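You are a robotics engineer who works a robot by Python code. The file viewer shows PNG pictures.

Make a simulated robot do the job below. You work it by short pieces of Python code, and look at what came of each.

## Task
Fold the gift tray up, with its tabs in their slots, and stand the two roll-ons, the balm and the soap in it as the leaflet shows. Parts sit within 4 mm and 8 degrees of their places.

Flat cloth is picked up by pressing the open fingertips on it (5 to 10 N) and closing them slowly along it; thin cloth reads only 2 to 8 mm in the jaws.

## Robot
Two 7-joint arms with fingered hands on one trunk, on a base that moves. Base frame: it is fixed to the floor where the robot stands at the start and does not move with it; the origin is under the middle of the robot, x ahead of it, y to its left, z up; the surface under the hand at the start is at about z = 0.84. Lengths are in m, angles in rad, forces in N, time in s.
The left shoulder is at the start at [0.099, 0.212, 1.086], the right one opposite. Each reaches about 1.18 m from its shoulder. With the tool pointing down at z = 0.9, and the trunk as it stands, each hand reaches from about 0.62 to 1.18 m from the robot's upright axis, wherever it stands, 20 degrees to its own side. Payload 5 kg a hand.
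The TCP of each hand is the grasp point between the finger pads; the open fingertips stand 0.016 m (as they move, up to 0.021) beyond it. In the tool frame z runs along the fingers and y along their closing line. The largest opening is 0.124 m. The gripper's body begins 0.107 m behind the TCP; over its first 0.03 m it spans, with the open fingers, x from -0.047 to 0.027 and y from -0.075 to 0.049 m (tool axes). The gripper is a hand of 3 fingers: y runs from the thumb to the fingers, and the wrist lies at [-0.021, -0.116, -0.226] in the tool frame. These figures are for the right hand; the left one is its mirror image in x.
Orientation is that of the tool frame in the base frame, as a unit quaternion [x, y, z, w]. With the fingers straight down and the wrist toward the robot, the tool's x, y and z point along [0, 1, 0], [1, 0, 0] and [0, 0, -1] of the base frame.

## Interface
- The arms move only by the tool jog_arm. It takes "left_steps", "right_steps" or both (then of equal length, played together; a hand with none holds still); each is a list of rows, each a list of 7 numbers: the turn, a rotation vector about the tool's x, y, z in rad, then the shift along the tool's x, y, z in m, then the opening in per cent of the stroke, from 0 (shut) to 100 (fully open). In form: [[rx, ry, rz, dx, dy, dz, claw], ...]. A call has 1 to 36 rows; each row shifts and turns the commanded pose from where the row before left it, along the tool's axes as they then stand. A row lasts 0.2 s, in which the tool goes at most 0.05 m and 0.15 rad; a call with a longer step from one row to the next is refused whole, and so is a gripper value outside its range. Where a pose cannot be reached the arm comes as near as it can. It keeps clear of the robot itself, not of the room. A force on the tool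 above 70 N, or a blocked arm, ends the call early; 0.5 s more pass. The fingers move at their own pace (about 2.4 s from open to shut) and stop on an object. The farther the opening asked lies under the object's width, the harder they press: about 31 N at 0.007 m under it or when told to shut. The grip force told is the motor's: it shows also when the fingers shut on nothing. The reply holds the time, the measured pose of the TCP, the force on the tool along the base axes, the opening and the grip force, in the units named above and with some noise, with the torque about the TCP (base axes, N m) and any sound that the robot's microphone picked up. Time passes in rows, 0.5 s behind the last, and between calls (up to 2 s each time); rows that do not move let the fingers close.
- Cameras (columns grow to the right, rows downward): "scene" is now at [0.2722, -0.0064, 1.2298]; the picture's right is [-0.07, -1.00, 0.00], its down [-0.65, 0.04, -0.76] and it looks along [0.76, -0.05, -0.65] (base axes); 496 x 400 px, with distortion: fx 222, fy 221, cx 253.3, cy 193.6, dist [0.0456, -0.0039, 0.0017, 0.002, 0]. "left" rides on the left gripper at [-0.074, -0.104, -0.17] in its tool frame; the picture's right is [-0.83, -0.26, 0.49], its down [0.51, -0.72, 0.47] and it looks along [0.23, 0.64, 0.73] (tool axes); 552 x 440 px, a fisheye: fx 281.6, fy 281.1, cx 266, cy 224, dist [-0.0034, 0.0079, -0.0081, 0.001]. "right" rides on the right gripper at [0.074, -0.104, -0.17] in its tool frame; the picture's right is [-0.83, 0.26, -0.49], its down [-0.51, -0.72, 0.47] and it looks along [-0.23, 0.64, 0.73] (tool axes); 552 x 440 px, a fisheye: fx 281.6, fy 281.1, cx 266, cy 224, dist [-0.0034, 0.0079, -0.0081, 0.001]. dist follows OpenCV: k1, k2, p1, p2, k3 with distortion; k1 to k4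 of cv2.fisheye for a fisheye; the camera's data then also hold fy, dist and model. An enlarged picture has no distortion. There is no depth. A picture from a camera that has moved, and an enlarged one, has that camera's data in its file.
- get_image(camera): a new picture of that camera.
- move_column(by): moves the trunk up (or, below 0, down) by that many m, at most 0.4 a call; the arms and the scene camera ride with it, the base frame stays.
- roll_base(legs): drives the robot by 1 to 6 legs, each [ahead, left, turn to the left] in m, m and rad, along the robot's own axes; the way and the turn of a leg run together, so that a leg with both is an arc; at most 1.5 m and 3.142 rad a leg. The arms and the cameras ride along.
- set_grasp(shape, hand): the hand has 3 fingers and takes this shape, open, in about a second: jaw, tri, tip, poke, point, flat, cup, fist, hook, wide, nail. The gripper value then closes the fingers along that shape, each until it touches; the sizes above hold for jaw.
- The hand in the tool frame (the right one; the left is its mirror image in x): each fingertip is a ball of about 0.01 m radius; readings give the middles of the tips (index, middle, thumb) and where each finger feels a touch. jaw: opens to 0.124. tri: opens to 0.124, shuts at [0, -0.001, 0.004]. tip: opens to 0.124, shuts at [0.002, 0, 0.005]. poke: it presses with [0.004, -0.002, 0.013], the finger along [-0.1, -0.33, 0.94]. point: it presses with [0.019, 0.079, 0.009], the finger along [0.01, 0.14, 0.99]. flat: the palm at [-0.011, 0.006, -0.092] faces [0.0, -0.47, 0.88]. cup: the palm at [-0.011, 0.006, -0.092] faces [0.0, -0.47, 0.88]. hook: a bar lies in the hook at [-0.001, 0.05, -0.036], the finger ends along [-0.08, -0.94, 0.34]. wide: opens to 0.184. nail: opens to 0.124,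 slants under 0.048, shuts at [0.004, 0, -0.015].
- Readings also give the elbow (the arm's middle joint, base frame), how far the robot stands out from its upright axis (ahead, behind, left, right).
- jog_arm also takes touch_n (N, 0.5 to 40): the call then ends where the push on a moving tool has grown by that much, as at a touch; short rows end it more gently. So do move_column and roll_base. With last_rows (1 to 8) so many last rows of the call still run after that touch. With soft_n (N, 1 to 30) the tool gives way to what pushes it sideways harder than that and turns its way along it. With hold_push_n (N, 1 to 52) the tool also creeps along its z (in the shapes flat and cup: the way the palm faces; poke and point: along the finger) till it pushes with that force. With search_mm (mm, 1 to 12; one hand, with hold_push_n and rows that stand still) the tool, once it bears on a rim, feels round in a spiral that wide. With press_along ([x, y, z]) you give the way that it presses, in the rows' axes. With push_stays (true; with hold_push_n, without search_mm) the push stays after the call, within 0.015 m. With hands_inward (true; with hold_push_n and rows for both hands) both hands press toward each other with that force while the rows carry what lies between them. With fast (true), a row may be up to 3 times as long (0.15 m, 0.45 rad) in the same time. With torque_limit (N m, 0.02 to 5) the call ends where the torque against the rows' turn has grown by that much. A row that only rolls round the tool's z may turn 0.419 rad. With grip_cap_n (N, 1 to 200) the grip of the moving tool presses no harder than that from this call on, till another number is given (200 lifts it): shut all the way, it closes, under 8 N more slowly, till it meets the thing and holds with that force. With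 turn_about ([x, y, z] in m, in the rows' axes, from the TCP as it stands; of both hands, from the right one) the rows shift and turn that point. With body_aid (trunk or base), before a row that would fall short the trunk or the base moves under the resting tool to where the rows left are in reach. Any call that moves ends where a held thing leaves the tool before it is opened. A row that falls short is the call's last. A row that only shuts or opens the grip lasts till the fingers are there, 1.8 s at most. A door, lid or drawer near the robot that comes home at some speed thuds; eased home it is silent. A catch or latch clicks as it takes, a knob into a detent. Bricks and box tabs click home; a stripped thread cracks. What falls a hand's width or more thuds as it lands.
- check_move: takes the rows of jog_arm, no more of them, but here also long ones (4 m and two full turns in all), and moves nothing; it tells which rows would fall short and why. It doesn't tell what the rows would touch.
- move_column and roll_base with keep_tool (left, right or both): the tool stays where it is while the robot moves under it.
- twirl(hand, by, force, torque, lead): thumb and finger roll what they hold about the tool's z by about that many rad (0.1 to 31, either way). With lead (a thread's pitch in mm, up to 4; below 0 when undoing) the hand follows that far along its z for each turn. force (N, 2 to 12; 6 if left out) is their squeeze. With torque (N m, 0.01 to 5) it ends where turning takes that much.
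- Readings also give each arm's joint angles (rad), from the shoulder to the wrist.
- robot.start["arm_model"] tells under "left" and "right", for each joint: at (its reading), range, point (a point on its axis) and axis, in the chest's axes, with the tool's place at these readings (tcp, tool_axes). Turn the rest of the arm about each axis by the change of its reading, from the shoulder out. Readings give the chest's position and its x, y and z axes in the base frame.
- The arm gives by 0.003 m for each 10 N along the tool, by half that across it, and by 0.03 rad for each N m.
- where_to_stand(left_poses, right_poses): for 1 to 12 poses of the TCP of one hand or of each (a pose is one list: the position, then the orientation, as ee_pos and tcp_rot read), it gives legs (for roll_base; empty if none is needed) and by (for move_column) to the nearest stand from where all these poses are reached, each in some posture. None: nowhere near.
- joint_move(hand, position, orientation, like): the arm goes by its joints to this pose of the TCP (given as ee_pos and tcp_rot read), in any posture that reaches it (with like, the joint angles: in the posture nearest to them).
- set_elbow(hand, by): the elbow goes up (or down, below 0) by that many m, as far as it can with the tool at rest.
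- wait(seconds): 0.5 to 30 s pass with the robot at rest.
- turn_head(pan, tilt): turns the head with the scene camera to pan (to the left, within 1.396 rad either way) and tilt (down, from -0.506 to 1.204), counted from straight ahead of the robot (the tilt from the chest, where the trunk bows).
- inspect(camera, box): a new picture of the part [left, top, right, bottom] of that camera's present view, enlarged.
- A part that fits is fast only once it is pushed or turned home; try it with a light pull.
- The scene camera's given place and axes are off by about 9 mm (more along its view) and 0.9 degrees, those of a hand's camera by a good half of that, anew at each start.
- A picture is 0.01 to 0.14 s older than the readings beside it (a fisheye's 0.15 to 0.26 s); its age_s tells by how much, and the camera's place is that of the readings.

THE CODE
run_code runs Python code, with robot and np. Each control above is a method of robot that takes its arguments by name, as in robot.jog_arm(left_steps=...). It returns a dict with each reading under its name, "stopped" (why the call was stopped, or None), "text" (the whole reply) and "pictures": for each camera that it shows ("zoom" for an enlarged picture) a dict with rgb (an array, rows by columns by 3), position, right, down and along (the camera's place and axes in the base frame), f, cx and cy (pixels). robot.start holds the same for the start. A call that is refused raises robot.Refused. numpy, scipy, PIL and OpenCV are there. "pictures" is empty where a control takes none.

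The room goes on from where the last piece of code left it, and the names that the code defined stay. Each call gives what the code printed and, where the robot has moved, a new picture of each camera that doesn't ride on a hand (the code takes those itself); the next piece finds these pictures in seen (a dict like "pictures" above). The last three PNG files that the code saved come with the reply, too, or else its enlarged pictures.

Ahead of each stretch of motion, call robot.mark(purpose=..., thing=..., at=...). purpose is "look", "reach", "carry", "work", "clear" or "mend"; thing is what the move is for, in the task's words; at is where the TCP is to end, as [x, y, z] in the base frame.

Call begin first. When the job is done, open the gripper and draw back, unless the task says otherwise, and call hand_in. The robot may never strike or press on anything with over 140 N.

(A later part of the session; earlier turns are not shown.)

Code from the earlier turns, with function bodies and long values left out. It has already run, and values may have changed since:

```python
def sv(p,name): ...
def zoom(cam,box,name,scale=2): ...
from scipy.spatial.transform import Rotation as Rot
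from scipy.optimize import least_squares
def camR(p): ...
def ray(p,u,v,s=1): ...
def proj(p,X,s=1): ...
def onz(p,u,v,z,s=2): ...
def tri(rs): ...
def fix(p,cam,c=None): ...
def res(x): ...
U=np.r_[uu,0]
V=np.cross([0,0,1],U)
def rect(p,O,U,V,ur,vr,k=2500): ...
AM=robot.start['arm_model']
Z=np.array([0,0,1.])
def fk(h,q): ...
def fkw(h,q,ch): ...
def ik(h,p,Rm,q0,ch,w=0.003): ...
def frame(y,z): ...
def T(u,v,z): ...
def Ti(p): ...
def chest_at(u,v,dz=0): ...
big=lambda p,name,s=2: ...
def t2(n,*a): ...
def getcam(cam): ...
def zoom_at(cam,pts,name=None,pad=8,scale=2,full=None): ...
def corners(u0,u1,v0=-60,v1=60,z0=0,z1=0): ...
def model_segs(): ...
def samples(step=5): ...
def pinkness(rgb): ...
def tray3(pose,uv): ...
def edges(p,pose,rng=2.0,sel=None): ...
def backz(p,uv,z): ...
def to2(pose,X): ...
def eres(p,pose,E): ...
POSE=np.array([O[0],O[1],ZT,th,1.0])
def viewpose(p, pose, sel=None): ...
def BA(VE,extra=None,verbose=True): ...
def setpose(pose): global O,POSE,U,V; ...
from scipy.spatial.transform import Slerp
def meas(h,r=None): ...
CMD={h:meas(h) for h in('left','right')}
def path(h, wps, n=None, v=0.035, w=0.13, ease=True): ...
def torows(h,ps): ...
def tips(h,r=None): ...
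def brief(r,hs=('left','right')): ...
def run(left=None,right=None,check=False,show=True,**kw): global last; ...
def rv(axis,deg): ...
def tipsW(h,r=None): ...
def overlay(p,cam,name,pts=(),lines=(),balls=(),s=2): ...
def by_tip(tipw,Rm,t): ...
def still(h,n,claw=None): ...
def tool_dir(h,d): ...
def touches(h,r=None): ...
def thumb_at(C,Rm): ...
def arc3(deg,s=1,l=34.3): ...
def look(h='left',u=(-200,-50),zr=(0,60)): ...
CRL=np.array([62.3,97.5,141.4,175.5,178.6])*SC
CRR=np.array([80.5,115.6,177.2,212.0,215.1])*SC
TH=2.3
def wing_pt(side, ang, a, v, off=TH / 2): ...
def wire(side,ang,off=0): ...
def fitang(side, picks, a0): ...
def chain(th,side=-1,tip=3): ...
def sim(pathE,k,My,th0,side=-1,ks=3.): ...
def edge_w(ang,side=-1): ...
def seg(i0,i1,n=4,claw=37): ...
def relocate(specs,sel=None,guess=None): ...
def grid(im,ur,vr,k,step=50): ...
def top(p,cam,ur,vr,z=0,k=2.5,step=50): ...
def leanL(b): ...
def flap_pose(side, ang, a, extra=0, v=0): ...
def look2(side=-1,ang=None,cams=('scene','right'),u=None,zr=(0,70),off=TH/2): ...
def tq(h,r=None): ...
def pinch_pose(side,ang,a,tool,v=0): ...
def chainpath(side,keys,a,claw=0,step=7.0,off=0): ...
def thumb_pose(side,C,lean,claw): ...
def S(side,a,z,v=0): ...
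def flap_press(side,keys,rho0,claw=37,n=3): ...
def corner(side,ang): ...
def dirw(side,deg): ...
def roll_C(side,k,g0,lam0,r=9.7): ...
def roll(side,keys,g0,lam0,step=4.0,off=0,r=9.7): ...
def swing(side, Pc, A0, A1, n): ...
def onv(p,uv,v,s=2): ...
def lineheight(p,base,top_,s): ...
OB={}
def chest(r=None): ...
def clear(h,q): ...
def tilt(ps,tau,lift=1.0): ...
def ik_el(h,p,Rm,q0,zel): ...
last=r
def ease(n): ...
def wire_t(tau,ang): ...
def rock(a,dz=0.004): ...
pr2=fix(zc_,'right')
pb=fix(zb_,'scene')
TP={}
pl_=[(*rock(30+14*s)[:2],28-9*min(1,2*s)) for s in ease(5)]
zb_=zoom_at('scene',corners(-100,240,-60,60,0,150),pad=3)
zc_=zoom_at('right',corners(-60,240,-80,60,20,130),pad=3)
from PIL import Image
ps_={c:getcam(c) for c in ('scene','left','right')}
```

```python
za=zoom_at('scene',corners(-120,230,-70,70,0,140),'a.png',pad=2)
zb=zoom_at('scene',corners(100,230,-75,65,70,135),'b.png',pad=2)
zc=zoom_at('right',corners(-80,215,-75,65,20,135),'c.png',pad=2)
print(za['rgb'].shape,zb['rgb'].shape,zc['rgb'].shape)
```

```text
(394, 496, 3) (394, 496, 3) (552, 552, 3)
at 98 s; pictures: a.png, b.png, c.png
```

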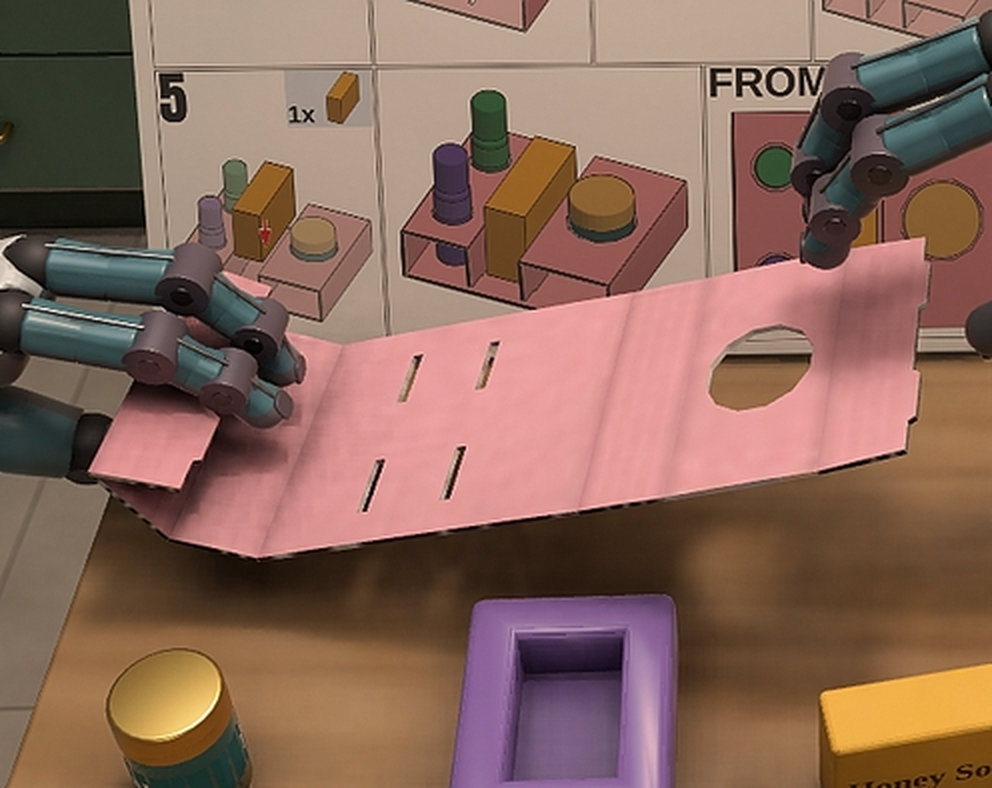

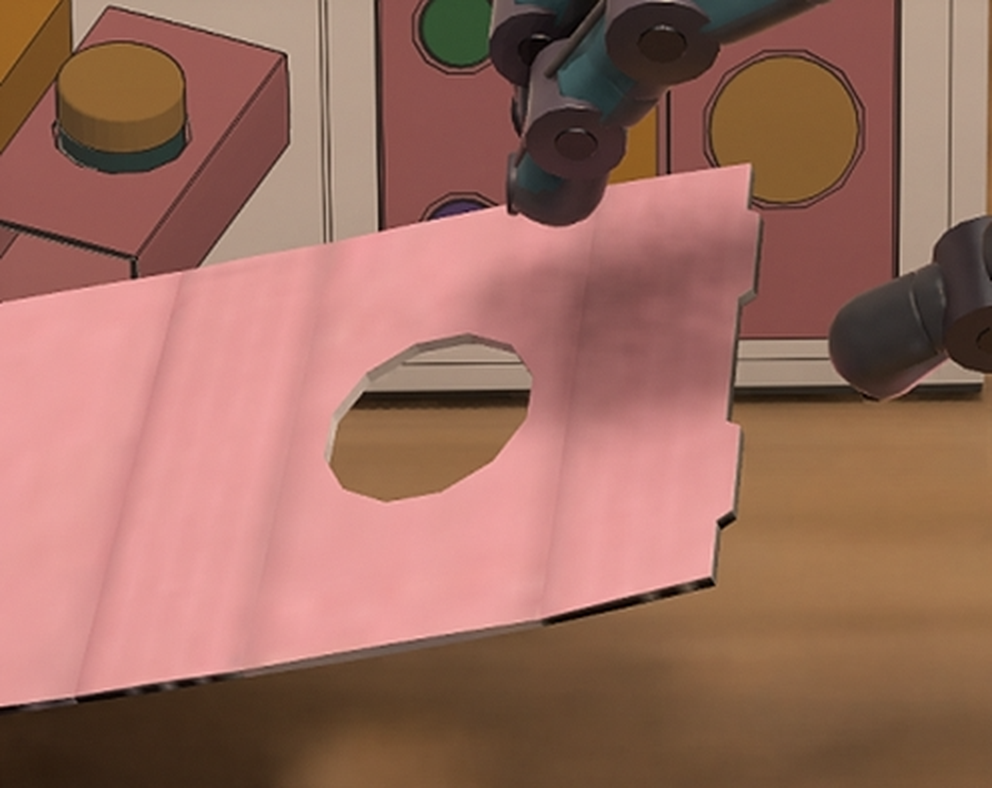

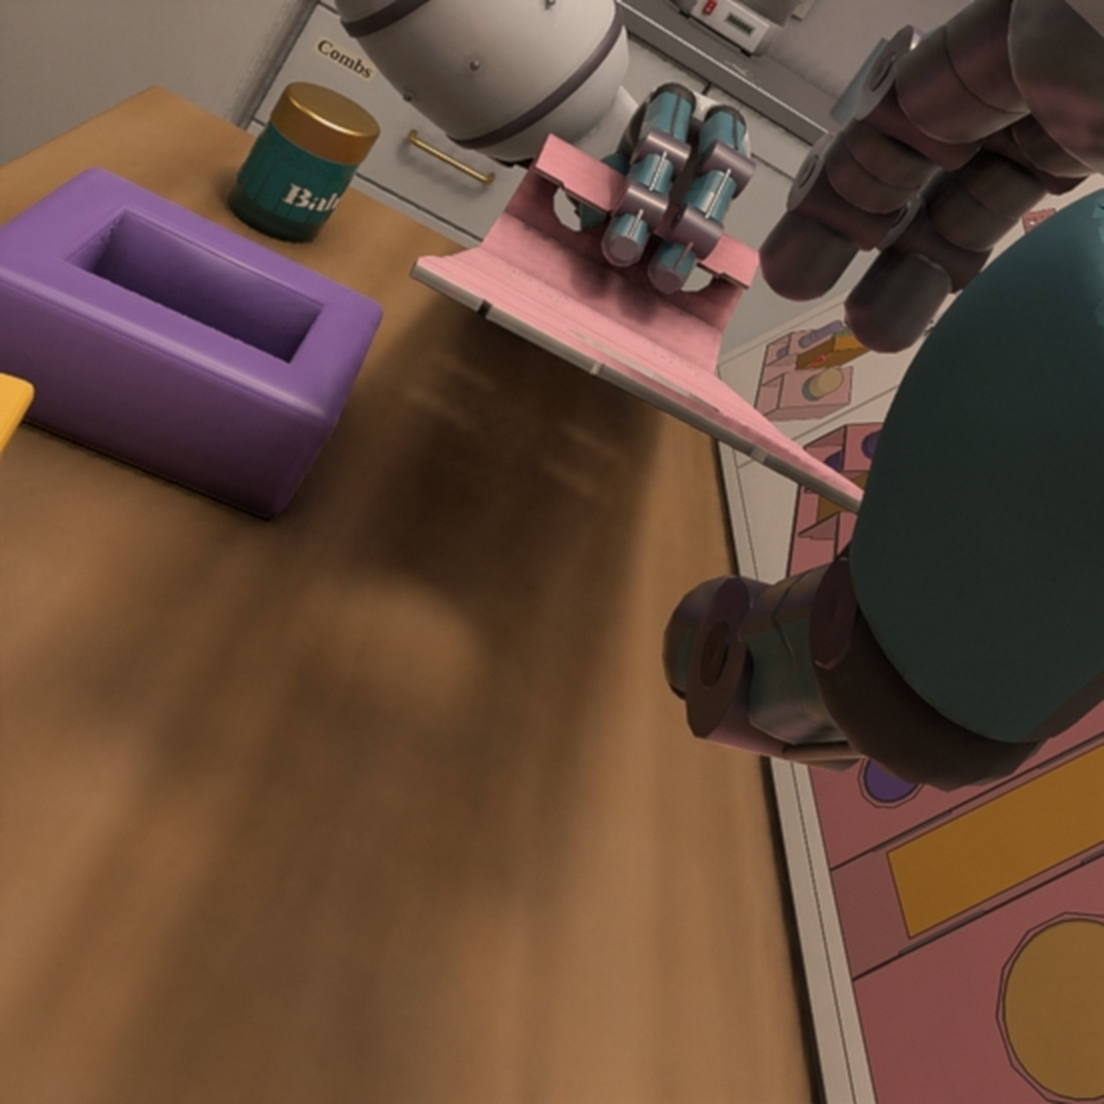

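```python
def loc(side,ang,a,v,off): return Ti(wing_pt(side,ang,a,v,off))
def fitcard(picks,x0,prior=None):
    # x: tx,ty,tz, rx,ry,rz(deg), right angles(3), left angles(3)
    def P(x,side,a,v,o):
        q=loc(side,x[6:9] if side>0 else x[9:12],a,v,o); w=Rot.from_rotvec(np.radians(x[3:6])).apply(q)+x[:3]; return T(*w)
    f=lambda x:np.concatenate([(proj(fix(p,c),P(x,s,a,v,o),2)[0]-np.array(uv))/ (p['f']*2/np.linalg.norm(P(x,s,a,v,o)-p['position'])/1000) for p,c,uv,s,a,v,o in picks]+[(x[6:]-x0[6:])*0.02])
    s=least_squares(f,np.array(x0,float)); print(s.x.round(1)); print('res mm',s.fun[:-6].round(1).reshape(-1,2).tolist()); return s.x,P
h_=TH/2
pk=[(zb,'scene',(713,577),1,CRR[3],-56.8,h_),(zb,'scene',(750,164),1,CRR[3],56.8,h_),(zb,'scene',(735,512),1,CRR[4],-41.5,h_),(zb,'scene',(740,423),1,CRR[4],-18.5,h_),(zb,'scene',(753,290),1,CRR[4],18.5,h_),(zb,'scene',(760,212),1,CRR[4],41.5,h_),
(zb,'scene',(542,620),1,CRR[2],-59.7,h_),(zb,'scene',(76,696),1,CRR[0],-59.7,h_),(zb,'scene',(183,272),1,CRR[0],59.7,h_),(zb,'scene',(430,417),1,147.7,0,h_),
(za,'scene',(260,555),-1,CRL[0],-59.7,h_),(za,'scene',(343,345),-1,CRL[0],59.7,h_),(za,'scene',(371,485),-1,18.8,-30,h_),(za,'scene',(411,378),-1,18.8,30,h_),(za,'scene',(453,473),1,18.8,-30,h_),(za,'scene',(488,364),1,18.8,30,h_),
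(za,'scene',(171,538),-1,CRL[1],-59.7,h_),(za,'scene',(89,470),-1,CRL[2],-59.7,-h_),(za,'scene',(180,485),-1,CRL[3],-56.8,-h_),
(zc,'right',(417,258),1,CRR[3],-56.8,h_),(zc,'right',(597,363),1,CRR[4],-18.5,h_),(zc,'right',(765,447),1,CRR[4],18.5,h_),(zc,'right',(551,134),-1,CRL[2],-59.7,-h_),(zc,'right',(535,168),-1,CRL[3],-56.8,-h_),(zc,'right',(757,250),-1,CRL[2],59.7,-h_),(zc,'right',(750,285),-1,CRL[3],56.8,-h_)]
xc,PC=fitcard(pk,np.array([5,0,50,0,-20,-3,0,0,0,45,45,100.]))
for nm,a in (('c1',CRR[0]),('c3',CRR[2]),('rho21',CRR[2]+21),('tip',CRR[4])): print(nm,Ti(PC(xc,1,a,0,0)).round(1))
for nm,a in (('L1',CRL[0]),('L2',CRL[1]),('L3',CRL[2]),('tip',CRL[4])): print(nm,Ti(PC(xc,-1,a,0,0)).round(1))
print(tri([ray(fix(zb,'scene'),713,577,2),ray(fix(zc,'right'),417,258,2)]))
print(Ti(tri([ray(fix(zb,'scene'),713,577,2),ray(fix(zc,'right'),417,258,2)])[0]))
```

```text
[  6.9  -5.1  56.5   1.1 -18.6  -3.8   1.5  -0.6   5.9  30.9  45.4 137.9]
res mm [[-1.0, -1.7], [-0.2, -1.3], [-1.2, -1.7], [-0.5, -1.5], [-0.5, -1.6], [-0.4, -1.7], [-0.7, -0.1], [0.1, -0.7], [0.5, -0.2], [0.3, -0.1], [-1.1, 0.1], [0.2, -0.3], [0.7, -0.3], [0.3, -0.1], [0.5, -0.4], [0.5, 0.3], [0.2, -0.6], [-0.1, 1.7], [0.4, 1.2], [-3.3, 1.5], [-2.8, 0.3], [-3.0, 1.6], [0.0, -1.2], [0.3, -1.8], [1.7, 1.4], [-0.9, 0.4]]
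c1 [ 83.7 -10.6  81.1]
c3 [174.8 -17.4 113.7]
rho21 [193.8 -18.8 122.7]
tip [209.1 -20.  130. ]
L1 [-51.9  -0.7  35.6]
L2 [-86.3   1.2  43.2]
L3 [-109.8    1.5   80.4]
tip [-73.9  -0.4  70.3]
(array([0.6605, 0.077 , 0.972 ]), [2.6, 2.6])
[202.4882 -76.3464 129.0583]
at 98 s; pictures: none, as the robot has not moved
```

```python
CMD['right']=meas('right')
Pp=T(194,-17.5,122.5)
Rp=rv(Z,-3.8)@rv(V,45)@frame(-U,-Z)
print('tool z',(Rp[:,2]@U,Rp[:,2]@V,Rp[2,2]),'tool y',(Rp[:,1]@U,Rp[:,1]@V,Rp[2,1]))
pp=Pp-Rp@np.array([0,0.0015,0.003])
ps=path('right',[(pp,Rp,28)],n=5)
run(right=ps,check=True)
q0=np.array(last['right_joint angles'])
q,e=ik('right',pp,Rp,q0,chest()); print(q.round(2),e,clear('right',q))
pf,Rf=pinch_pose(1,(1,6,74),21,0); pf=pf+U*0.005
for t in (0.25,0.5,0.75,1):
    Rm=Slerp([0,1],Rot.from_matrix([Rp,Rf]))(t).as_matrix(); q,e=ik('right',pp+(pf-pp)*t,Rm,q,chest()); print(t,q.round(2),round(e,4),clear('right',q))
print(OB)
ql=np.array(last['left_joint angles'])
for C,l,c in (((-92,27),-58,38),((-103,32),-45,48),((-107,72),-25,40),((-50,70),-18,25),((-25,47),-18,10)):
    p,Rm,_=thumb_pose(-1,T(C[0],0,C[1]),l,c); ql,e=ik('left',p,Rm,ql,chest()); print(C,ql.round(2),round(e,4))
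print(np.array(AM['left']['range']).round(2).tolist())
```

```text
tool z (np.float64(-0.7055521845072025), np.float64(0.0468627243885219), np.float64(-0.7071067811865475)) tool y (np.float64(-0.7055521845072024), np.float64(0.046862724388522), np.float64(0.7071067811865475))
5 rows: every row is in reach
right fingertips at the last pose, as now bent (base frame): [[0.725, 0.089, 0.993], [0.746, 0.078, 0.993], [0.704, 0.033, 0.936]]
[ 1.1   0.79 -0.99  1.56 -0.68  0.79  1.66] 1.7845085946363114e-05 (array([ 706., -364.,  236.]), {'purple': 87, 'wax': 156, 'cap': 108, 'sleeve': 45, 'green': 127})
0.25 [ 1.23  0.8  -1.13  1.56 -0.86  0.77  1.83] 0.0 (array([ 704., -338.,  269.]), {'purple': 111, 'wax': 168, 'cap': 130, 'sleeve': 63, 'green': 147})
0.5 [ 1.36  0.77 -1.27  1.55 -1.05  0.78  2.01] 0.0 (array([ 691., -311.,  298.]), {'purple': 135, 'wax': 185, 'cap': 152, 'sleeve': 79, 'green': 169})
0.75 [ 1.46  0.72 -1.4   1.53 -1.23  0.83  2.18] 0.0 (array([ 668., -284.,  322.]), {'purple': 158, 'wax': 205, 'cap': 166, 'sleeve': 92, 'green': 191})
1 [ 1.55  0.65 -1.51  1.49 -1.38  0.9   2.33] 0.0 (array([ 636., -258.,  341.]), {'purple': 181, 'wax': 225, 'cap': 178, 'sleeve': 97, 'green': 212})
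{'purple': (array([ 0.4582, -0.2666,  0.8406]), np.float64(0.9187938060535965)), 'wax': (array([ 0.5991, -0.39  ,  0.8406]), np.float64(0.9513473314453675)), 'cap': (array([ 0.6328, -0.2342,  0.8406]), np.float64(0.8882317361627363)), 'sleeve': (array([ 0.578 , -0.0994,  0.8406]), np.float64(0.9458434262847504)), 'green': (array([ 0.5033, -0.3322,  0.9188]), np.float64(0.9187938060535965))}
(-92, 27) [ 1.11  0.47 -0.53  0.7   2.33 -1.75 -1.75] 0.0001
(-103, 32) [ 1.11  0.55 -0.59  0.9   2.2  -1.61 -1.65] 0.0
(-107, 72) [ 1.17  0.64 -0.69  1.16  1.97 -1.5  -1.44] 0.0
(-50, 70) [ 1.18  0.62 -0.76  1.27  1.85 -1.42 -1.32] 0.0
(-25, 47) [ 1.16  0.59 -0.77  1.25  1.84 -1.39 -1.34] 0.0
[[-1.15, 2.97], [-0.4, 2.57], [-2.57, 2.57], [0.03, 2.51], [-2.86, 2.86], [-2.01, 2.01], [-3.0, 3.0]]
at 98 s; pictures: scene
```

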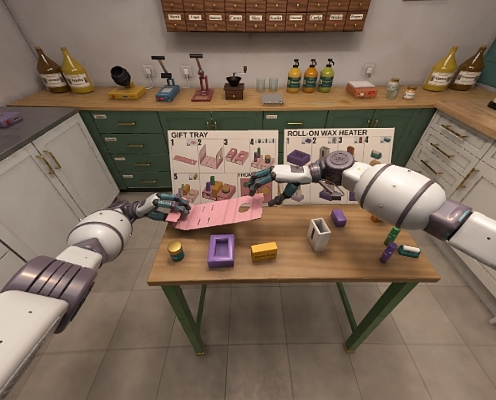

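```python
robot.mark(purpose='reach',thing='right flap of the gift tray',at=[float(a) for a in pp])
ps=path('right',[(pp,Rp,24)],n=5)
ps+=[(pp,Rp,0)]
r=run(right=ps,grip_cap_n=25)
print(touches('right'),touches('left'))
za=zoom_at('scene',corners(-120,230,-70,70,0,140),'a.png',pad=2)
zc=zoom_at('right',corners(120,215,-75,45,90,135),'c.png',pad=2)
```

```text
t 101.6 stopped: None
left tcp [-72.9   1.3  50.7] cmd [-71.    2.3  49.8] rot err [ 0.3 -0.5 -0. ] F(u,v,z) [ 0.3  0.7 -0.3] open 0.0222 grip 0.4 
   tips [[-61.4, -7.9, 68.6], [-61.3, 16.4, 68.2], [-76.1, 1.1, 29.2]] q [ 1.18  0.36 -0.5   0.39  2.4  -1.92 -1.86] elbow [-196. -360.  201.]
right tcp [199.  -18.2 123.8] cmd [197.2 -17.7 123.6] rot err [0.1 0.2 0.1] F(u,v,z) [-0.9  0.1  1.3] open 0.0036 grip 24.7 
   tips [[191.0, -25.9, 125.2], [191.1, -2.8, 125.6], [205.0, -19.1, 114.4]] q [ 1.11  0.8  -0.99  1.56 -0.68  0.79  1.66] elbow [ 709. -365.  238.]
  >> left_touch: [[-0.01, 0.0224, -0.0116], -, [0.0002, -0.0133, 0.0024]]
  >> right_touch: [[0.0066, 0.0002, 0.0067], [-0.0148, 0.0008, 0.0063], [-0.0009, -0.0038, 0.0005]]
  >> right joints allow a turn about the tool's z of: [4.363, -6.283]
[[193.7, -24.5, 119.2], [195.0, -3.2, 119.9], [201.4, -17.5, 120.8]] [[-76.0, -8.8, 75.7], None, [-75.3, 1.5, 37.4]]
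at 102 s; pictures: scene, a.png, c.png
```

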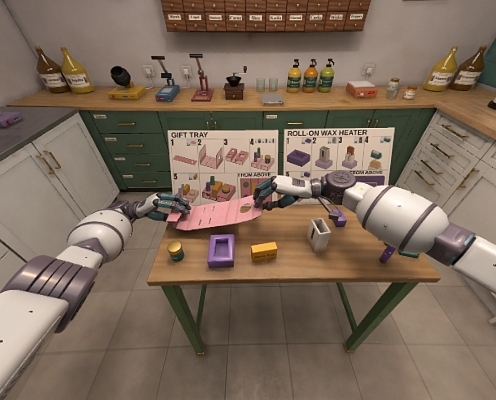

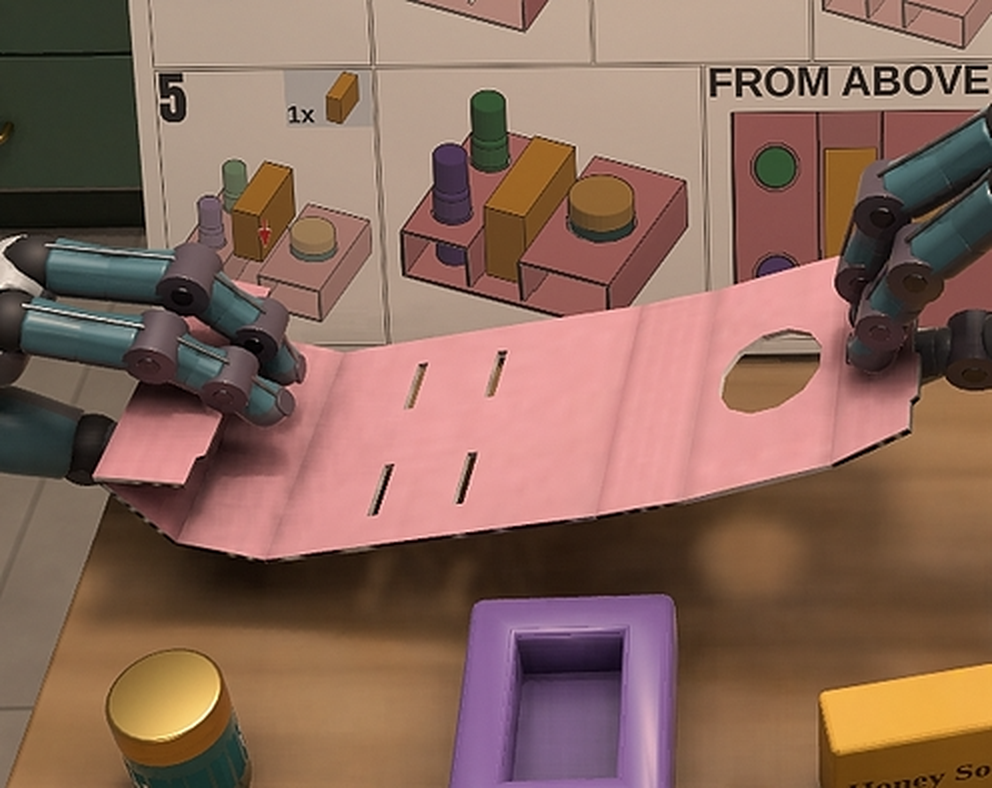

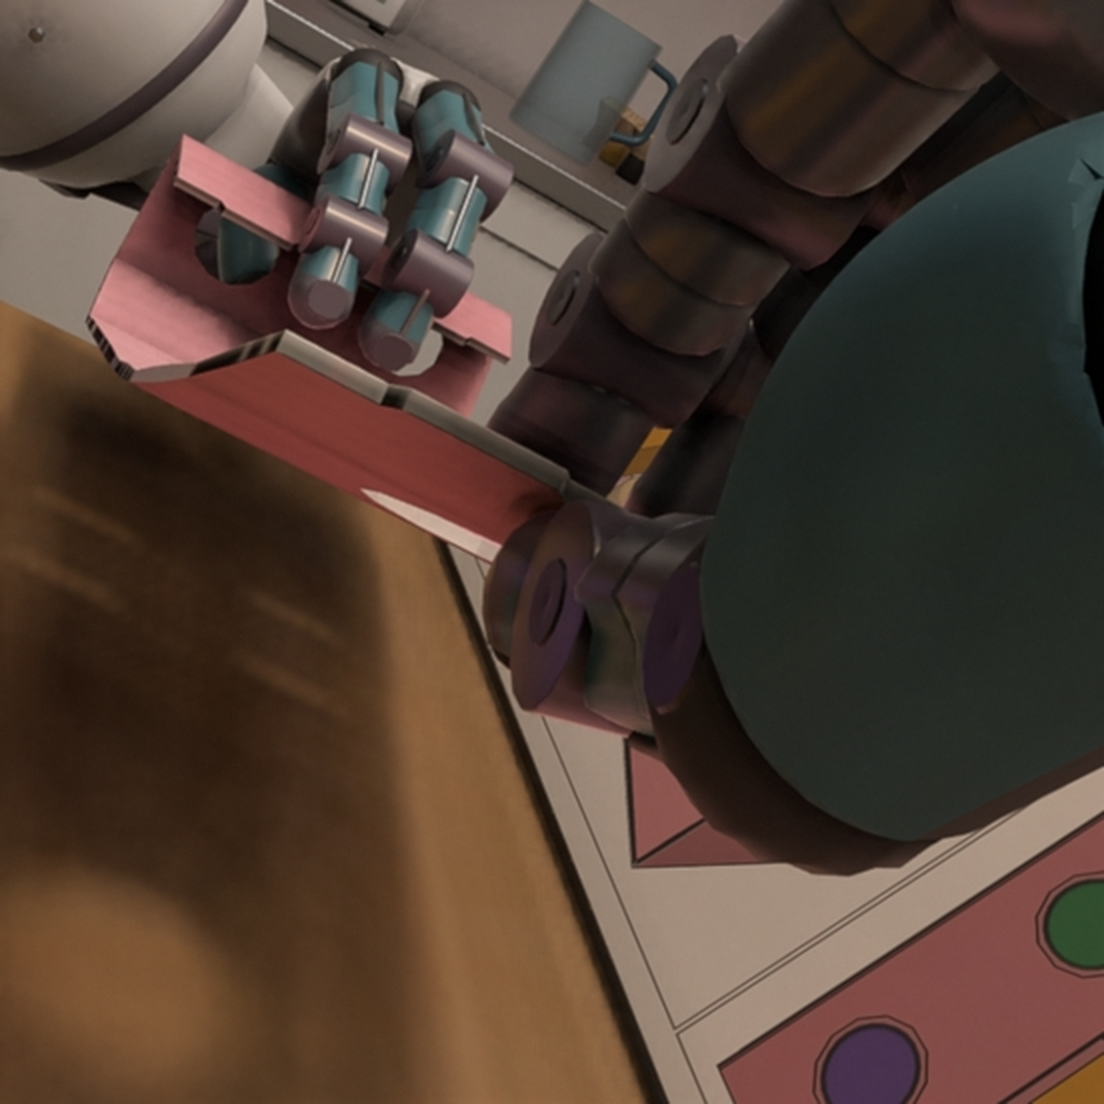

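```python
pk=[(za,'scene',(909,430),1,CRR[3],-56.8,h_),(za,'scene',(832,464),1,CRR[2],-59.7,h_),(za,'scene',(683,500),1,CRR[1],-59.7,h_),(za,'scene',(597,515),1,CRR[0],-59.7,h_),(za,'scene',(640,308),1,CRR[0],59.7,h_),(za,'scene',(771,371),1,147.7,0,0),
(za,'scene',(266,558),-1,CRL[0],-59.7,h_),(za,'scene',(345,351),-1,CRL[0],59.7,h_),(za,'scene',(381,490),-1,18.8,-30,h_),(za,'scene',(416,385),-1,18.8,30,h_),(za,'scene',(466,478),1,18.8,-30,h_),(za,'scene',(497,373),1,18.8,30,h_),
(za,'scene',(177,541),-1,CRL[1],-59.7,h_),(za,'scene',(94,478),-1,CRL[2],-59.7,-h_),(za,'scene',(184,482),-1,CRL[3],-56.8,-h_),
(zc,'right',(280,333),1,CRR[3],-56.8,h_),(zc,'right',(565,472),1,CRR[4],-18.5,h_),(zc,'right',(186,136),-1,CRL[2],-59.7,-h_),(zc,'right',(177,177),-1,CRL[3],-56.8,-h_),(zc,'right',(512,312),-1,CRL[2],59.7,-h_),(zc,'right',(509,355),-1,CRL[3],56.8,-h_),(zc,'right',(88,318),-1,CRL[1],-59.7,0),(zc,'right',(127,378),-1,CRL[0],-59.7,0)]
xc,PC=fitcard(pk,xc)
for nm,a in (('c1',CRR[0]),('c3',CRR[2]),('rho21',CRR[2]+21),('tip',CRR[4])): print(nm,Ti(PC(xc,1,a,0,0)).round(1))
for nm,a in (('L1',CRL[0]),('L2',CRL[1]),('L3',CRL[2]),('tip',CRL[4])): print(nm,Ti(PC(xc,-1,a,0,0)).round(1))
pm,Rm=meas('right'); print('pinch pt',Ti(pm+Rm@np.array([0,0.0015,0.003])).round(1))
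```

```text
[  8.3   1.3  46.3   2.8 -15.5  -1.9   6.1   2.7  12.5  28.8  44.2 123.8]
res mm [[-3.4, -0.2], [-3.0, 1.5], [-1.7, 1.1], [0.2, 1.7], [-0.0, -3.0], [-1.4, -0.1], [1.7, 1.0], [-0.9, -2.1], [1.4, 0.1], [0.2, -1.2], [0.6, 0.5], [-0.5, -1.0], [2.9, 1.3], [2.6, 3.2], [2.4, 0.3], [0.6, 2.4], [0.9, 0.6], [-2.6, 7.2], [1.6, 3.0], [-0.0, 3.5], [4.2, -0.8], [8.5, -10.3], [-10.4, -9.1]]
c1 [86.4 -1.8 66.7]
c3 [175.5  -6.1 105. ]
rho21 [192.3  -7.3 117.6]
tip [205.9  -8.1 127.8]
L1 [-51.6   3.8  28.6]
L2 [-86.    4.3  36.7]
L3 [-109.6    2.9   73.9]
tip [-72.3   2.   72.9]
pinch pt [195.8 -18.  122.7]
at 102 s; pictures: none, as the robot has not moved
```

```python
xc,PC=fitcard(pk[:-2],xc)
for nm,a in (('c1',CRR[0]),('c3',CRR[2]),('rho21',CRR[2]+21),('tip',CRR[4])): print(nm,Ti(PC(xc,1,a,0,0)).round(1))
for nm,a in (('L1',CRL[0]),('L2',CRL[1]),('L3',CRL[2]),('tip',CRL[4])): print(nm,Ti(PC(xc,-1,a,0,0)).round(1))
```

```text
[  9.6  -3.3  50.9   0.2 -15.2  -1.9   4.6   3.5   9.4  29.8  41.5 133.9]
res mm [[-0.0, -0.3], [-1.2, 0.5], [-1.0, 0.1], [0.1, 0.4], [1.2, -1.2], [0.4, 0.5], [-0.4, 0.1], [-0.8, -0.1], [0.4, -0.3], [0.2, -0.1], [0.1, 0.0], [-0.2, 0.0], [0.6, -0.8], [-0.3, -0.2], [0.7, 0.8], [0.1, -0.0], [0.3, 0.3], [-1.0, -0.8], [0.3, -0.6], [-0.8, 0.7], [0.6, 0.4]]
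c1 [87.8 -6.  71. ]
c3 [177.7  -9.3 107.3]
rho21 [195.4  -9.9 118.6]
tip [209.7 -10.5 127.8]
L1 [-50.4  -1.2  33.4]
L2 [-84.6  -0.2  42.3]
L3 [-109.1    0.3   78.9]
tip [-72.4  -0.8  72.4]
at 102 s; pictures: none, as the robot has not moved
```

```python
CMD['left']=meas('left')
pf,Rf=pinch_pose(1,(1,6,74),22.5,0,v=-8); Rf=rv(Z,-1)@Rf; pf=pf+U*0.005
N=17
pr=path('right',[(pf,Rf,0)],n=N)
wl=[thumb_pose(-1,T(C[0],0,C[1]),l,c) for C,l,c in (((-78,28),-67,40),((-92,26),-58,47),((-103,32),-45,48),((-107,52),-33,45),((-107,72),-25,36))]
pl=path('left',wl,n=N)
for a,b in zip(pl,pr): print(Ti(a[0]+a[1]@np.array([0,-(a[2]*0.00062+0.011),0.0035])).round(),round(a[2]),Ti(b[0]).round())
run(left=pl,right=pr,check=True)
```

```text
[-77.   0.  30.] 32 [197. -17. 120.]
[-79.   0.  28.] 41 [196. -17. 116.]
[-83.   0.  27.] 43 [196. -16. 111.]
[-87.  -0.  26.] 45 [195. -16. 106.]
[-92.   0.  26.] 47 [195. -15. 100.]
[-95.  -0.  27.] 47 [194. -15.  94.]
[-98.   0.  28.] 47 [193. -14.  88.]
[-100.   -0.   30.] 48 [193. -13.  81.]
[-103.   -0.   32.] 48 [192. -13.  75.]
[-104.   -0.   34.] 47 [191. -12.  68.]
[-105.    0.   39.] 47 [191. -11.  62.]
[-106.   -0.   45.] 46 [190. -11.  56.]
[-107.    0.   50.] 45 [189. -10.  50.]
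[-107.    0.   56.] 43 [189.  -9.  45.]
[-107.   -0.   62.] 40 [188.  -9.  40.]
[-107.   -0.   67.] 38 [188.  -8.  36.]
[-107.   -0.   72.] 36 [187.  -8.  32.]
17 rows: every row is in reach
left fingertips at the last pose, as now bent (base frame): [[0.828, 0.286, 0.937], [0.85, 0.277, 0.937], [0.852, 0.318, 0.919]]
right fingertips at the last pose, as now bent (base frame): [[0.727, 0.071, 0.872], [0.746, 0.063, 0.871], [0.724, 0.052, 0.874]]
at 102 s; pictures: scene
```

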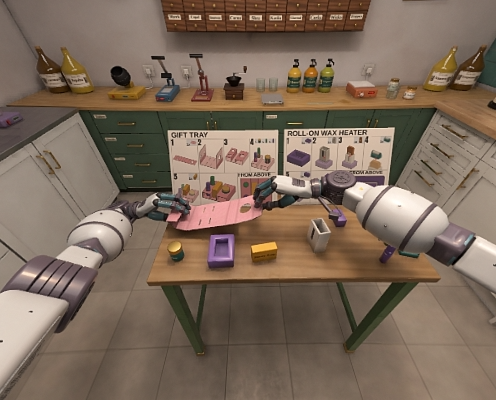

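```python
robot.mark(purpose='mend',thing='gift tray, laid flat again with its right flap folded up',at=[float(a) for a in pf])
r=run(left=pl,right=pr)
print(touches('right'),touches('left'))
za=zoom_at('scene',corners(-120,210,-70,70,0,80),'a.png',pad=2)
zb=zoom_at('left',corners(-110,200,-65,65,0,75),'b.png',pad=2)
zc=zoom_at('right',corners(-110,200,-65,65,0,75),'c.png',pad=2)
```

```text
t 105.8 stopped: None
left tcp [-78.1  -0.1  89.5] cmd [-78.3  -0.   89.3] rot err [-0.2  0.2 -0.2] F(u,v,z) [-0.6  0.2  0.4] open 0.0465 grip 3.0 
   tips [[-47.6, -9.1, 97.8], [-46.1, 14.7, 99.4], [-107.3, -0.1, 72.4]] q [ 1.19  0.66 -0.75  1.15  2.03 -1.47 -1.46] elbow [-309. -419.  243.]
right tcp [187.6  -6.4  33.7] cmd [187.4  -8.   32.2] rot err [ 0.4  0.  -0.1] F(u,v,z) [-0.5  0.1  1.5] open 0.0014 grip 24.9 
   tips [[181.1, -11.6, 29.7], [180.9, 10.5, 29.0], [199.3, -6.4, 30.7]] q [ 1.57  0.67 -1.56  1.52 -1.36  0.86  2.36] elbow [ 643. -259.  352.]
  >> right_touch: [[0.0059, -0.0003, 0.0068], [-0.0158, -0.0007, 0.0061], [-0.0007, -0.0042, 0.0013]]
  >> left joints allow a turn about the tool's z of: [1.571, -4.189]
  >> right joints allow a turn about the tool's z of: [0.349, -5.585]
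[[187.7, -12.3, 26.9], [188.6, 9.4, 27.5], [191.8, -5.7, 32.4]] []
at 106 s; pictures: scene, a.png, b.png, c.png
```

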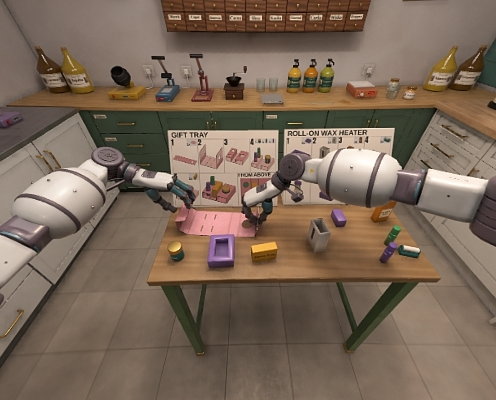

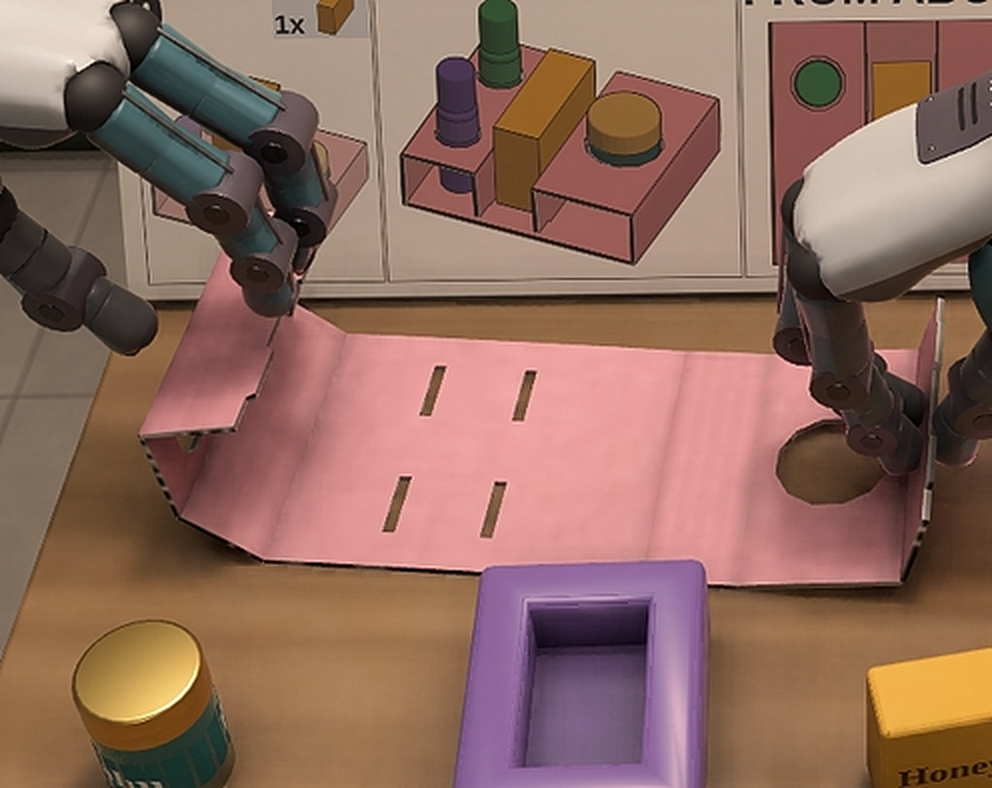

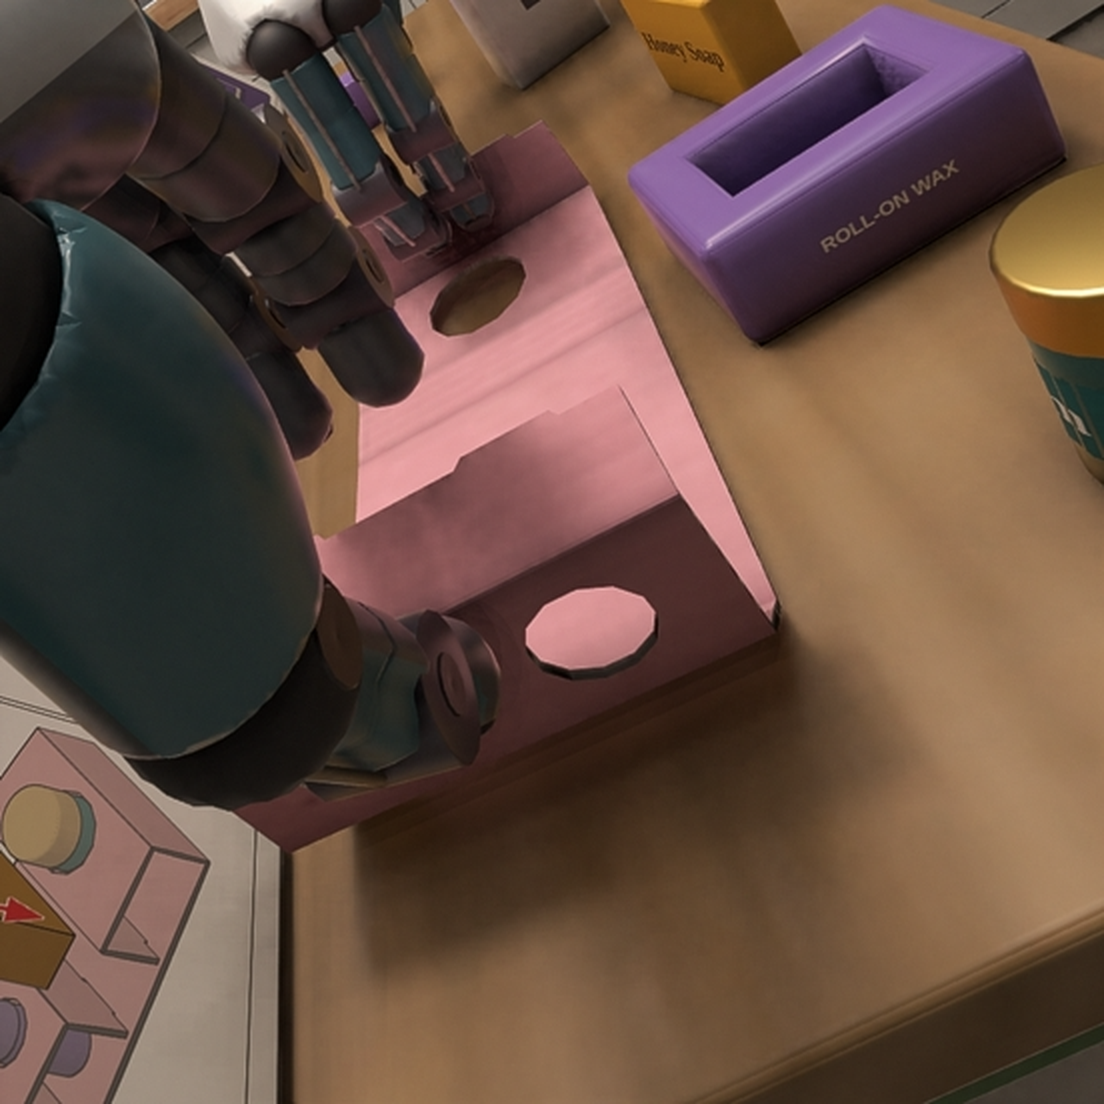

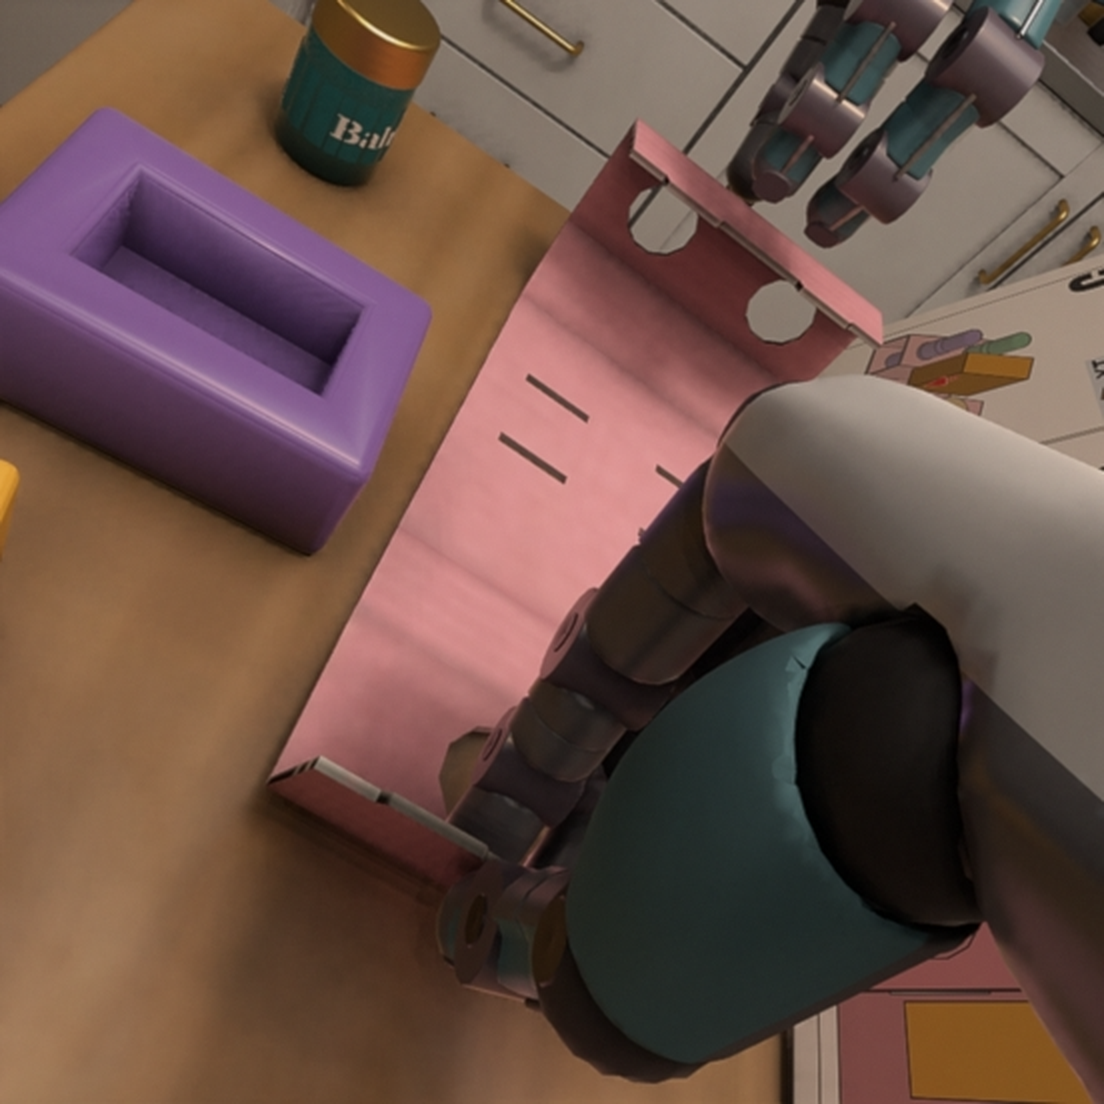

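```python
pk=[(za,'scene',(263,559),-1,CRL[0],-59.7,h_),(za,'scene',(346,334),-1,CRL[0],59.7,h_),(za,'scene',(397,503),-1,18.8,-30,h_),(za,'scene',(433,391),-1,18.8,30,h_),(za,'scene',(493,509),1,18.8,-30,h_),(za,'scene',(525,396),1,18.8,30,h_),
(za,'scene',(179,516),-1,CRL[1],-59.7,0),(za,'scene',(141,436),-1,CRL[2],-59.7,0),(za,'scene',(236,430),-1,CRL[3],-56.8,-h_),(za,'scene',(686,352),1,CRR[0],59.7,h_),(za,'scene',(901,583),1,CRR[2],-59.7,0),(za,'scene',(925,521),1,CRR[3],-56.8,0),(za,'scene',(941,297),1,CRR[3],56.8,0),
(zb,'left',(679,495),-1,CRL[2],-59.7,-h_/2),(zb,'left',(777,632),-1,CRL[1],-59.7,-h_),(zb,'left',(622,387),-1,CRL[3],-56.8,-h_),(zb,'left',(285,853),-1,CRL[1],59.7,-h_),(zb,'left',(588,186),1,CRR[2],-59.7,h_/2),(zb,'left',(543,121),1,CRR[3],-56.8,0),(zb,'left',(591,632),-1,120.5,-30,-h_),
(zc,'right',(638,120),-1,CRL[2],-59.7,-h_/2),(zc,'right',(631,152),-1,CRL[3],-56.8,-h_),(zc,'right',(882,313),-1,CRL[2],59.7,-h_/2),(zc,'right',(880,343),-1,CRL[3],56.8,-h_),(zc,'right',(558,398),-1,18.8,-30,h_),(zc,'right',(533,459),1,18.8,-30,h_),(zc,'right',(271,779),1,CRR[2],-59.7,0),(zc,'right',(319,762),1,CRR[3],-56.8,0),(zc,'right',(570,218),-1,CRL[1],-59.7,h_)]
xc,PC=fitcard(pk,np.array([5,0,0,0,0,0,1,6,74,40,45,90.]))
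for nm,a in (('c1',CRR[0]),('c3',CRR[2]),('rho21',CRR[2]+21),('tip',CRR[4])): print(nm,Ti(PC(xc,1,a,0,0)).round(1))
for nm,a in (('L1',CRL[0]),('L2',CRL[1]),('L3',CRL[2]),('tip',CRL[4])): print(nm,Ti(PC(xc,-1,a,0,0)).round(1))
```

```text
[ 7.2  7.1 -1.1  0.2  0.3 -1.9  3.   4.7 67.7 42.9 40.7 92.3]
res mm [[-0.2, -0.7], [-0.1, -1.1], [-0.3, 0.1], [-0.3, -0.7], [-0.2, 0.0], [-0.5, -0.6], [1.2, -0.9], [0.6, -1.0], [0.4, -1.5], [-0.2, -0.6], [-1.1, -0.5], [-0.3, -1.2], [-0.1, -0.4], [-0.1, 0.7], [-0.5, 0.6], [-0.6, 0.4], [0.6, 0.3], [1.1, 0.4], [-0.4, -0.5], [-0.4, 0.5], [-1.4, -1.4], [-0.6, -0.6], [-1.0, -1.0], [-0.0, 1.3], [-1.3, 0.4], [-1.4, 0.3], [-1.3, 0.7], [-1.1, 0.2], [-1.5, -0.1]]
c1 [87.9  4.4 -2.7]
c3 [184.4   1.2   7. ]
rho21 [189.8   1.   27.3]
tip [194.2   0.8  43.7]
L1 [-55.3   9.2  -2. ]
L2 [-81.1   9.9  22.2]
L3 [-85.8  10.   66. ]
tip [-48.5   8.7  68.5]
at 106 s; pictures: none, as the robot has not moved
```

```python
POSE_old=POSE.copy()
Onew=T(7.2,7.1,0); setpose([Onew[0],Onew[1],POSE[2],POSE[3]+np.radians(-1.9),POSE[4]])
print(POSE, tips('left').round(1), tips('right').round(1))
CMD['left']=meas('left')
KL=[(43,41,-22,30),(55,54,-20,26),(70,70,-18,22),(82,82,-18,22)]
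C0=corner(-1,(43,41,92))
ap=path('left',[thumb_pose(-1,C0+0.015*dirw(-1,28),-23,31)],n=3,ease=False)
rl=roll(-1,KL,32,-22,step=3.5)
ps=ap+[thumb_pose(-1,roll_C(-1,KL[0],32,-22),-22,30)]+rl
for a in ps: print(Ti(a[0]+a[1]@np.array([0,-(a[2]*0.00062+0.011),0.0035])).round(1),round(a[2]))
run(left=ps,check=True)
overlay(za,'scene','a.png',lines=wire(-1,(43,41,92),0)+wire(1,(3,4.7,67.7),0))
```

```text
[ 0.8163  0.2214  0.8429 -0.4528  1.0037] [[ -54.2  -18.    97.8]
 [ -53.6    5.8   99.4]
 [-114.2  -11.    72.4]] [[174.4 -13.   29.7]
 [173.5   9.1  29. ]
 [192.4  -7.1  30.7]]
[-111.2   -7.2   72.7] 34
[-108.7   -3.6   73.3] 33
[-106.2    0.    73.8] 31
[-101.2   -0.    71.9] 30
[-95.1   0.   73.5] 29
[-88.9   0.   74.6] 28
[-82.6   0.   75. ] 27
[-76.5   0.   74.9] 26
[-70.5  -0.   74.2] 25
[-64.7  -0.   72.9] 24
[-59.1   0.   71.1] 24
[-53.8   0.   68.9] 23
[-49.    0.   66.2] 22
[-44.6   0.   63.4] 22
[-40.7  -0.   60.3] 22
[-37.2   0.   56.9] 22
[-34.1  -0.   53.5] 22
17 rows: every row is in reach
left fingertips at the last pose, as now bent (base frame): [[0.8, 0.206, 0.912], [0.821, 0.196, 0.912], [0.836, 0.259, 0.894]]
at 106 s; pictures: scene, a.png
```

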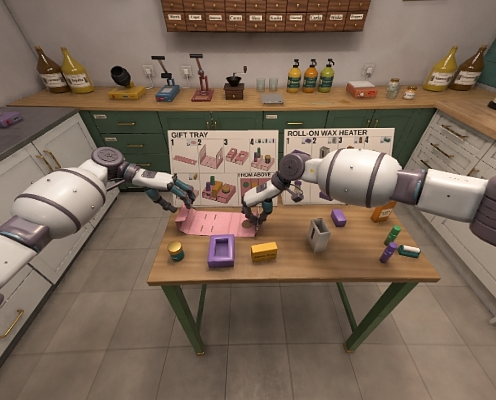

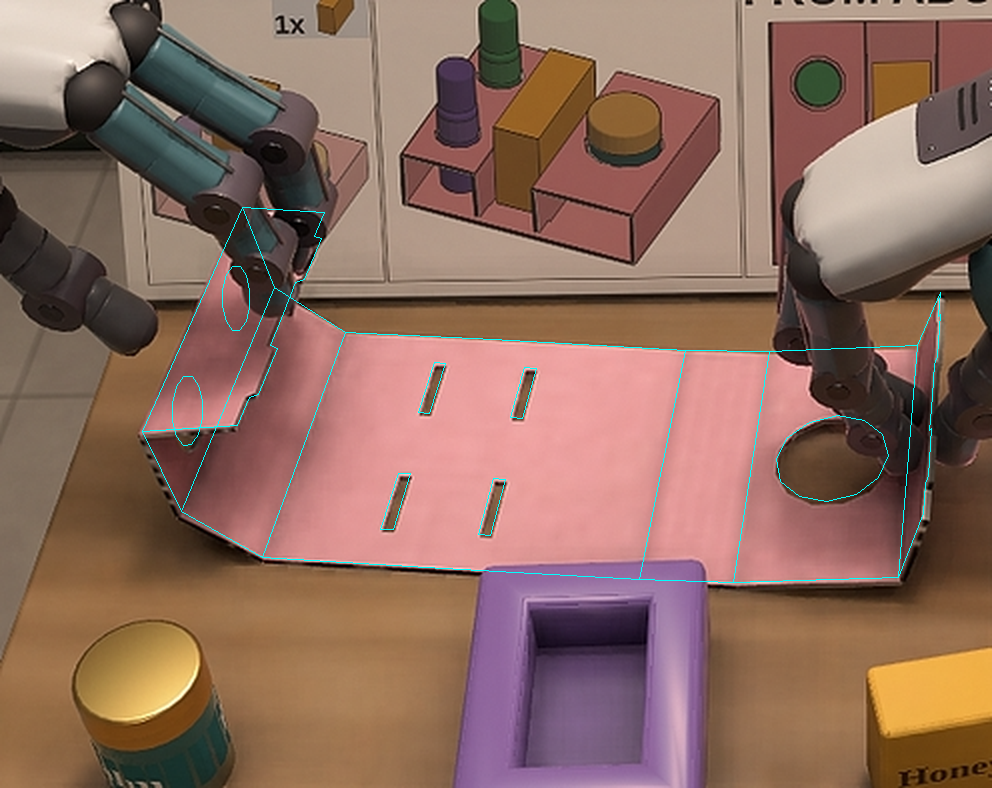

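```python
KL=[(43,41,-22,23),(55,54,-20,23),(70,70,-18,23),(82,82,-18,23)]
ap=path('left',[thumb_pose(-1,C0+0.015*dirw(-1,28),-23,23)],n=3,ease=False)
ps=ap+[thumb_pose(-1,roll_C(-1,KL[0],32,-22),-22,23)]+roll(-1,KL,32,-22,step=3.5)
robot.mark(purpose='work',thing='left wing of the gift tray, folded into a tube',at=[float(a) for a in ps[-1][0]])
r=run(left=ps)
print(touches('left'))
za=zoom_at('scene',corners(-80,30,-65,65,0,55),pad=2); overlay(za,'scene','a.png',lines=wire(-1,(82,82,92),0))
zb=zoom_at('left',corners(-70,30,-65,20,0,50),'b.png',pad=2)
zc=zoom_at('right',corners(-70,20,-65,45,0,50),'c.png',pad=2)
```

```text
t 109.7 stopped: None
left tcp [-8.3  1.  65.9] cmd [-11.2   0.   64.6] rot err [-0.  -0.2 -0. ] F(u,v,z) [-0.1 -0.7  1.5] open 0.0271 grip 0.1 
   tips [[16.3, -6.6, 69.0], [15.2, 16.5, 68.9], [-30.9, 1.4, 54.6]] q [ 1.22  0.59 -0.84  1.22  1.89 -1.39 -1.37] elbow [-277. -411.  239.]
right tcp [181.   -7.4  33.8] cmd [180.6  -9.1  32.2] rot err [ 0.4  0.  -0.1] F(u,v,z) [-0.7  0.9  1. ] open 0.0022 grip 24.9 
   tips [[174.7, -12.9, 29.8], [173.8, 9.2, 29.1], [193.1, -6.5, 31.0]] q [ 1.57  0.67 -1.56  1.52 -1.36  0.86  2.36] elbow [ 646. -243.  354.]
  >> left_touch: [-, -, [-0.0047, -0.0297, 0.0167]]
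  >> right_touch: [[0.0061, -0.0002, 0.0048], [-0.0158, 0.0003, 0.006], [-0.0015, -0.004, 0.0008]]
  >> left joints allow a turn about the tool's z of: [1.745, -4.014]
[None, None, [-31.4, -3.6, 40.9]]
at 110 s; pictures: scene, a.png, b.png, c.png
```

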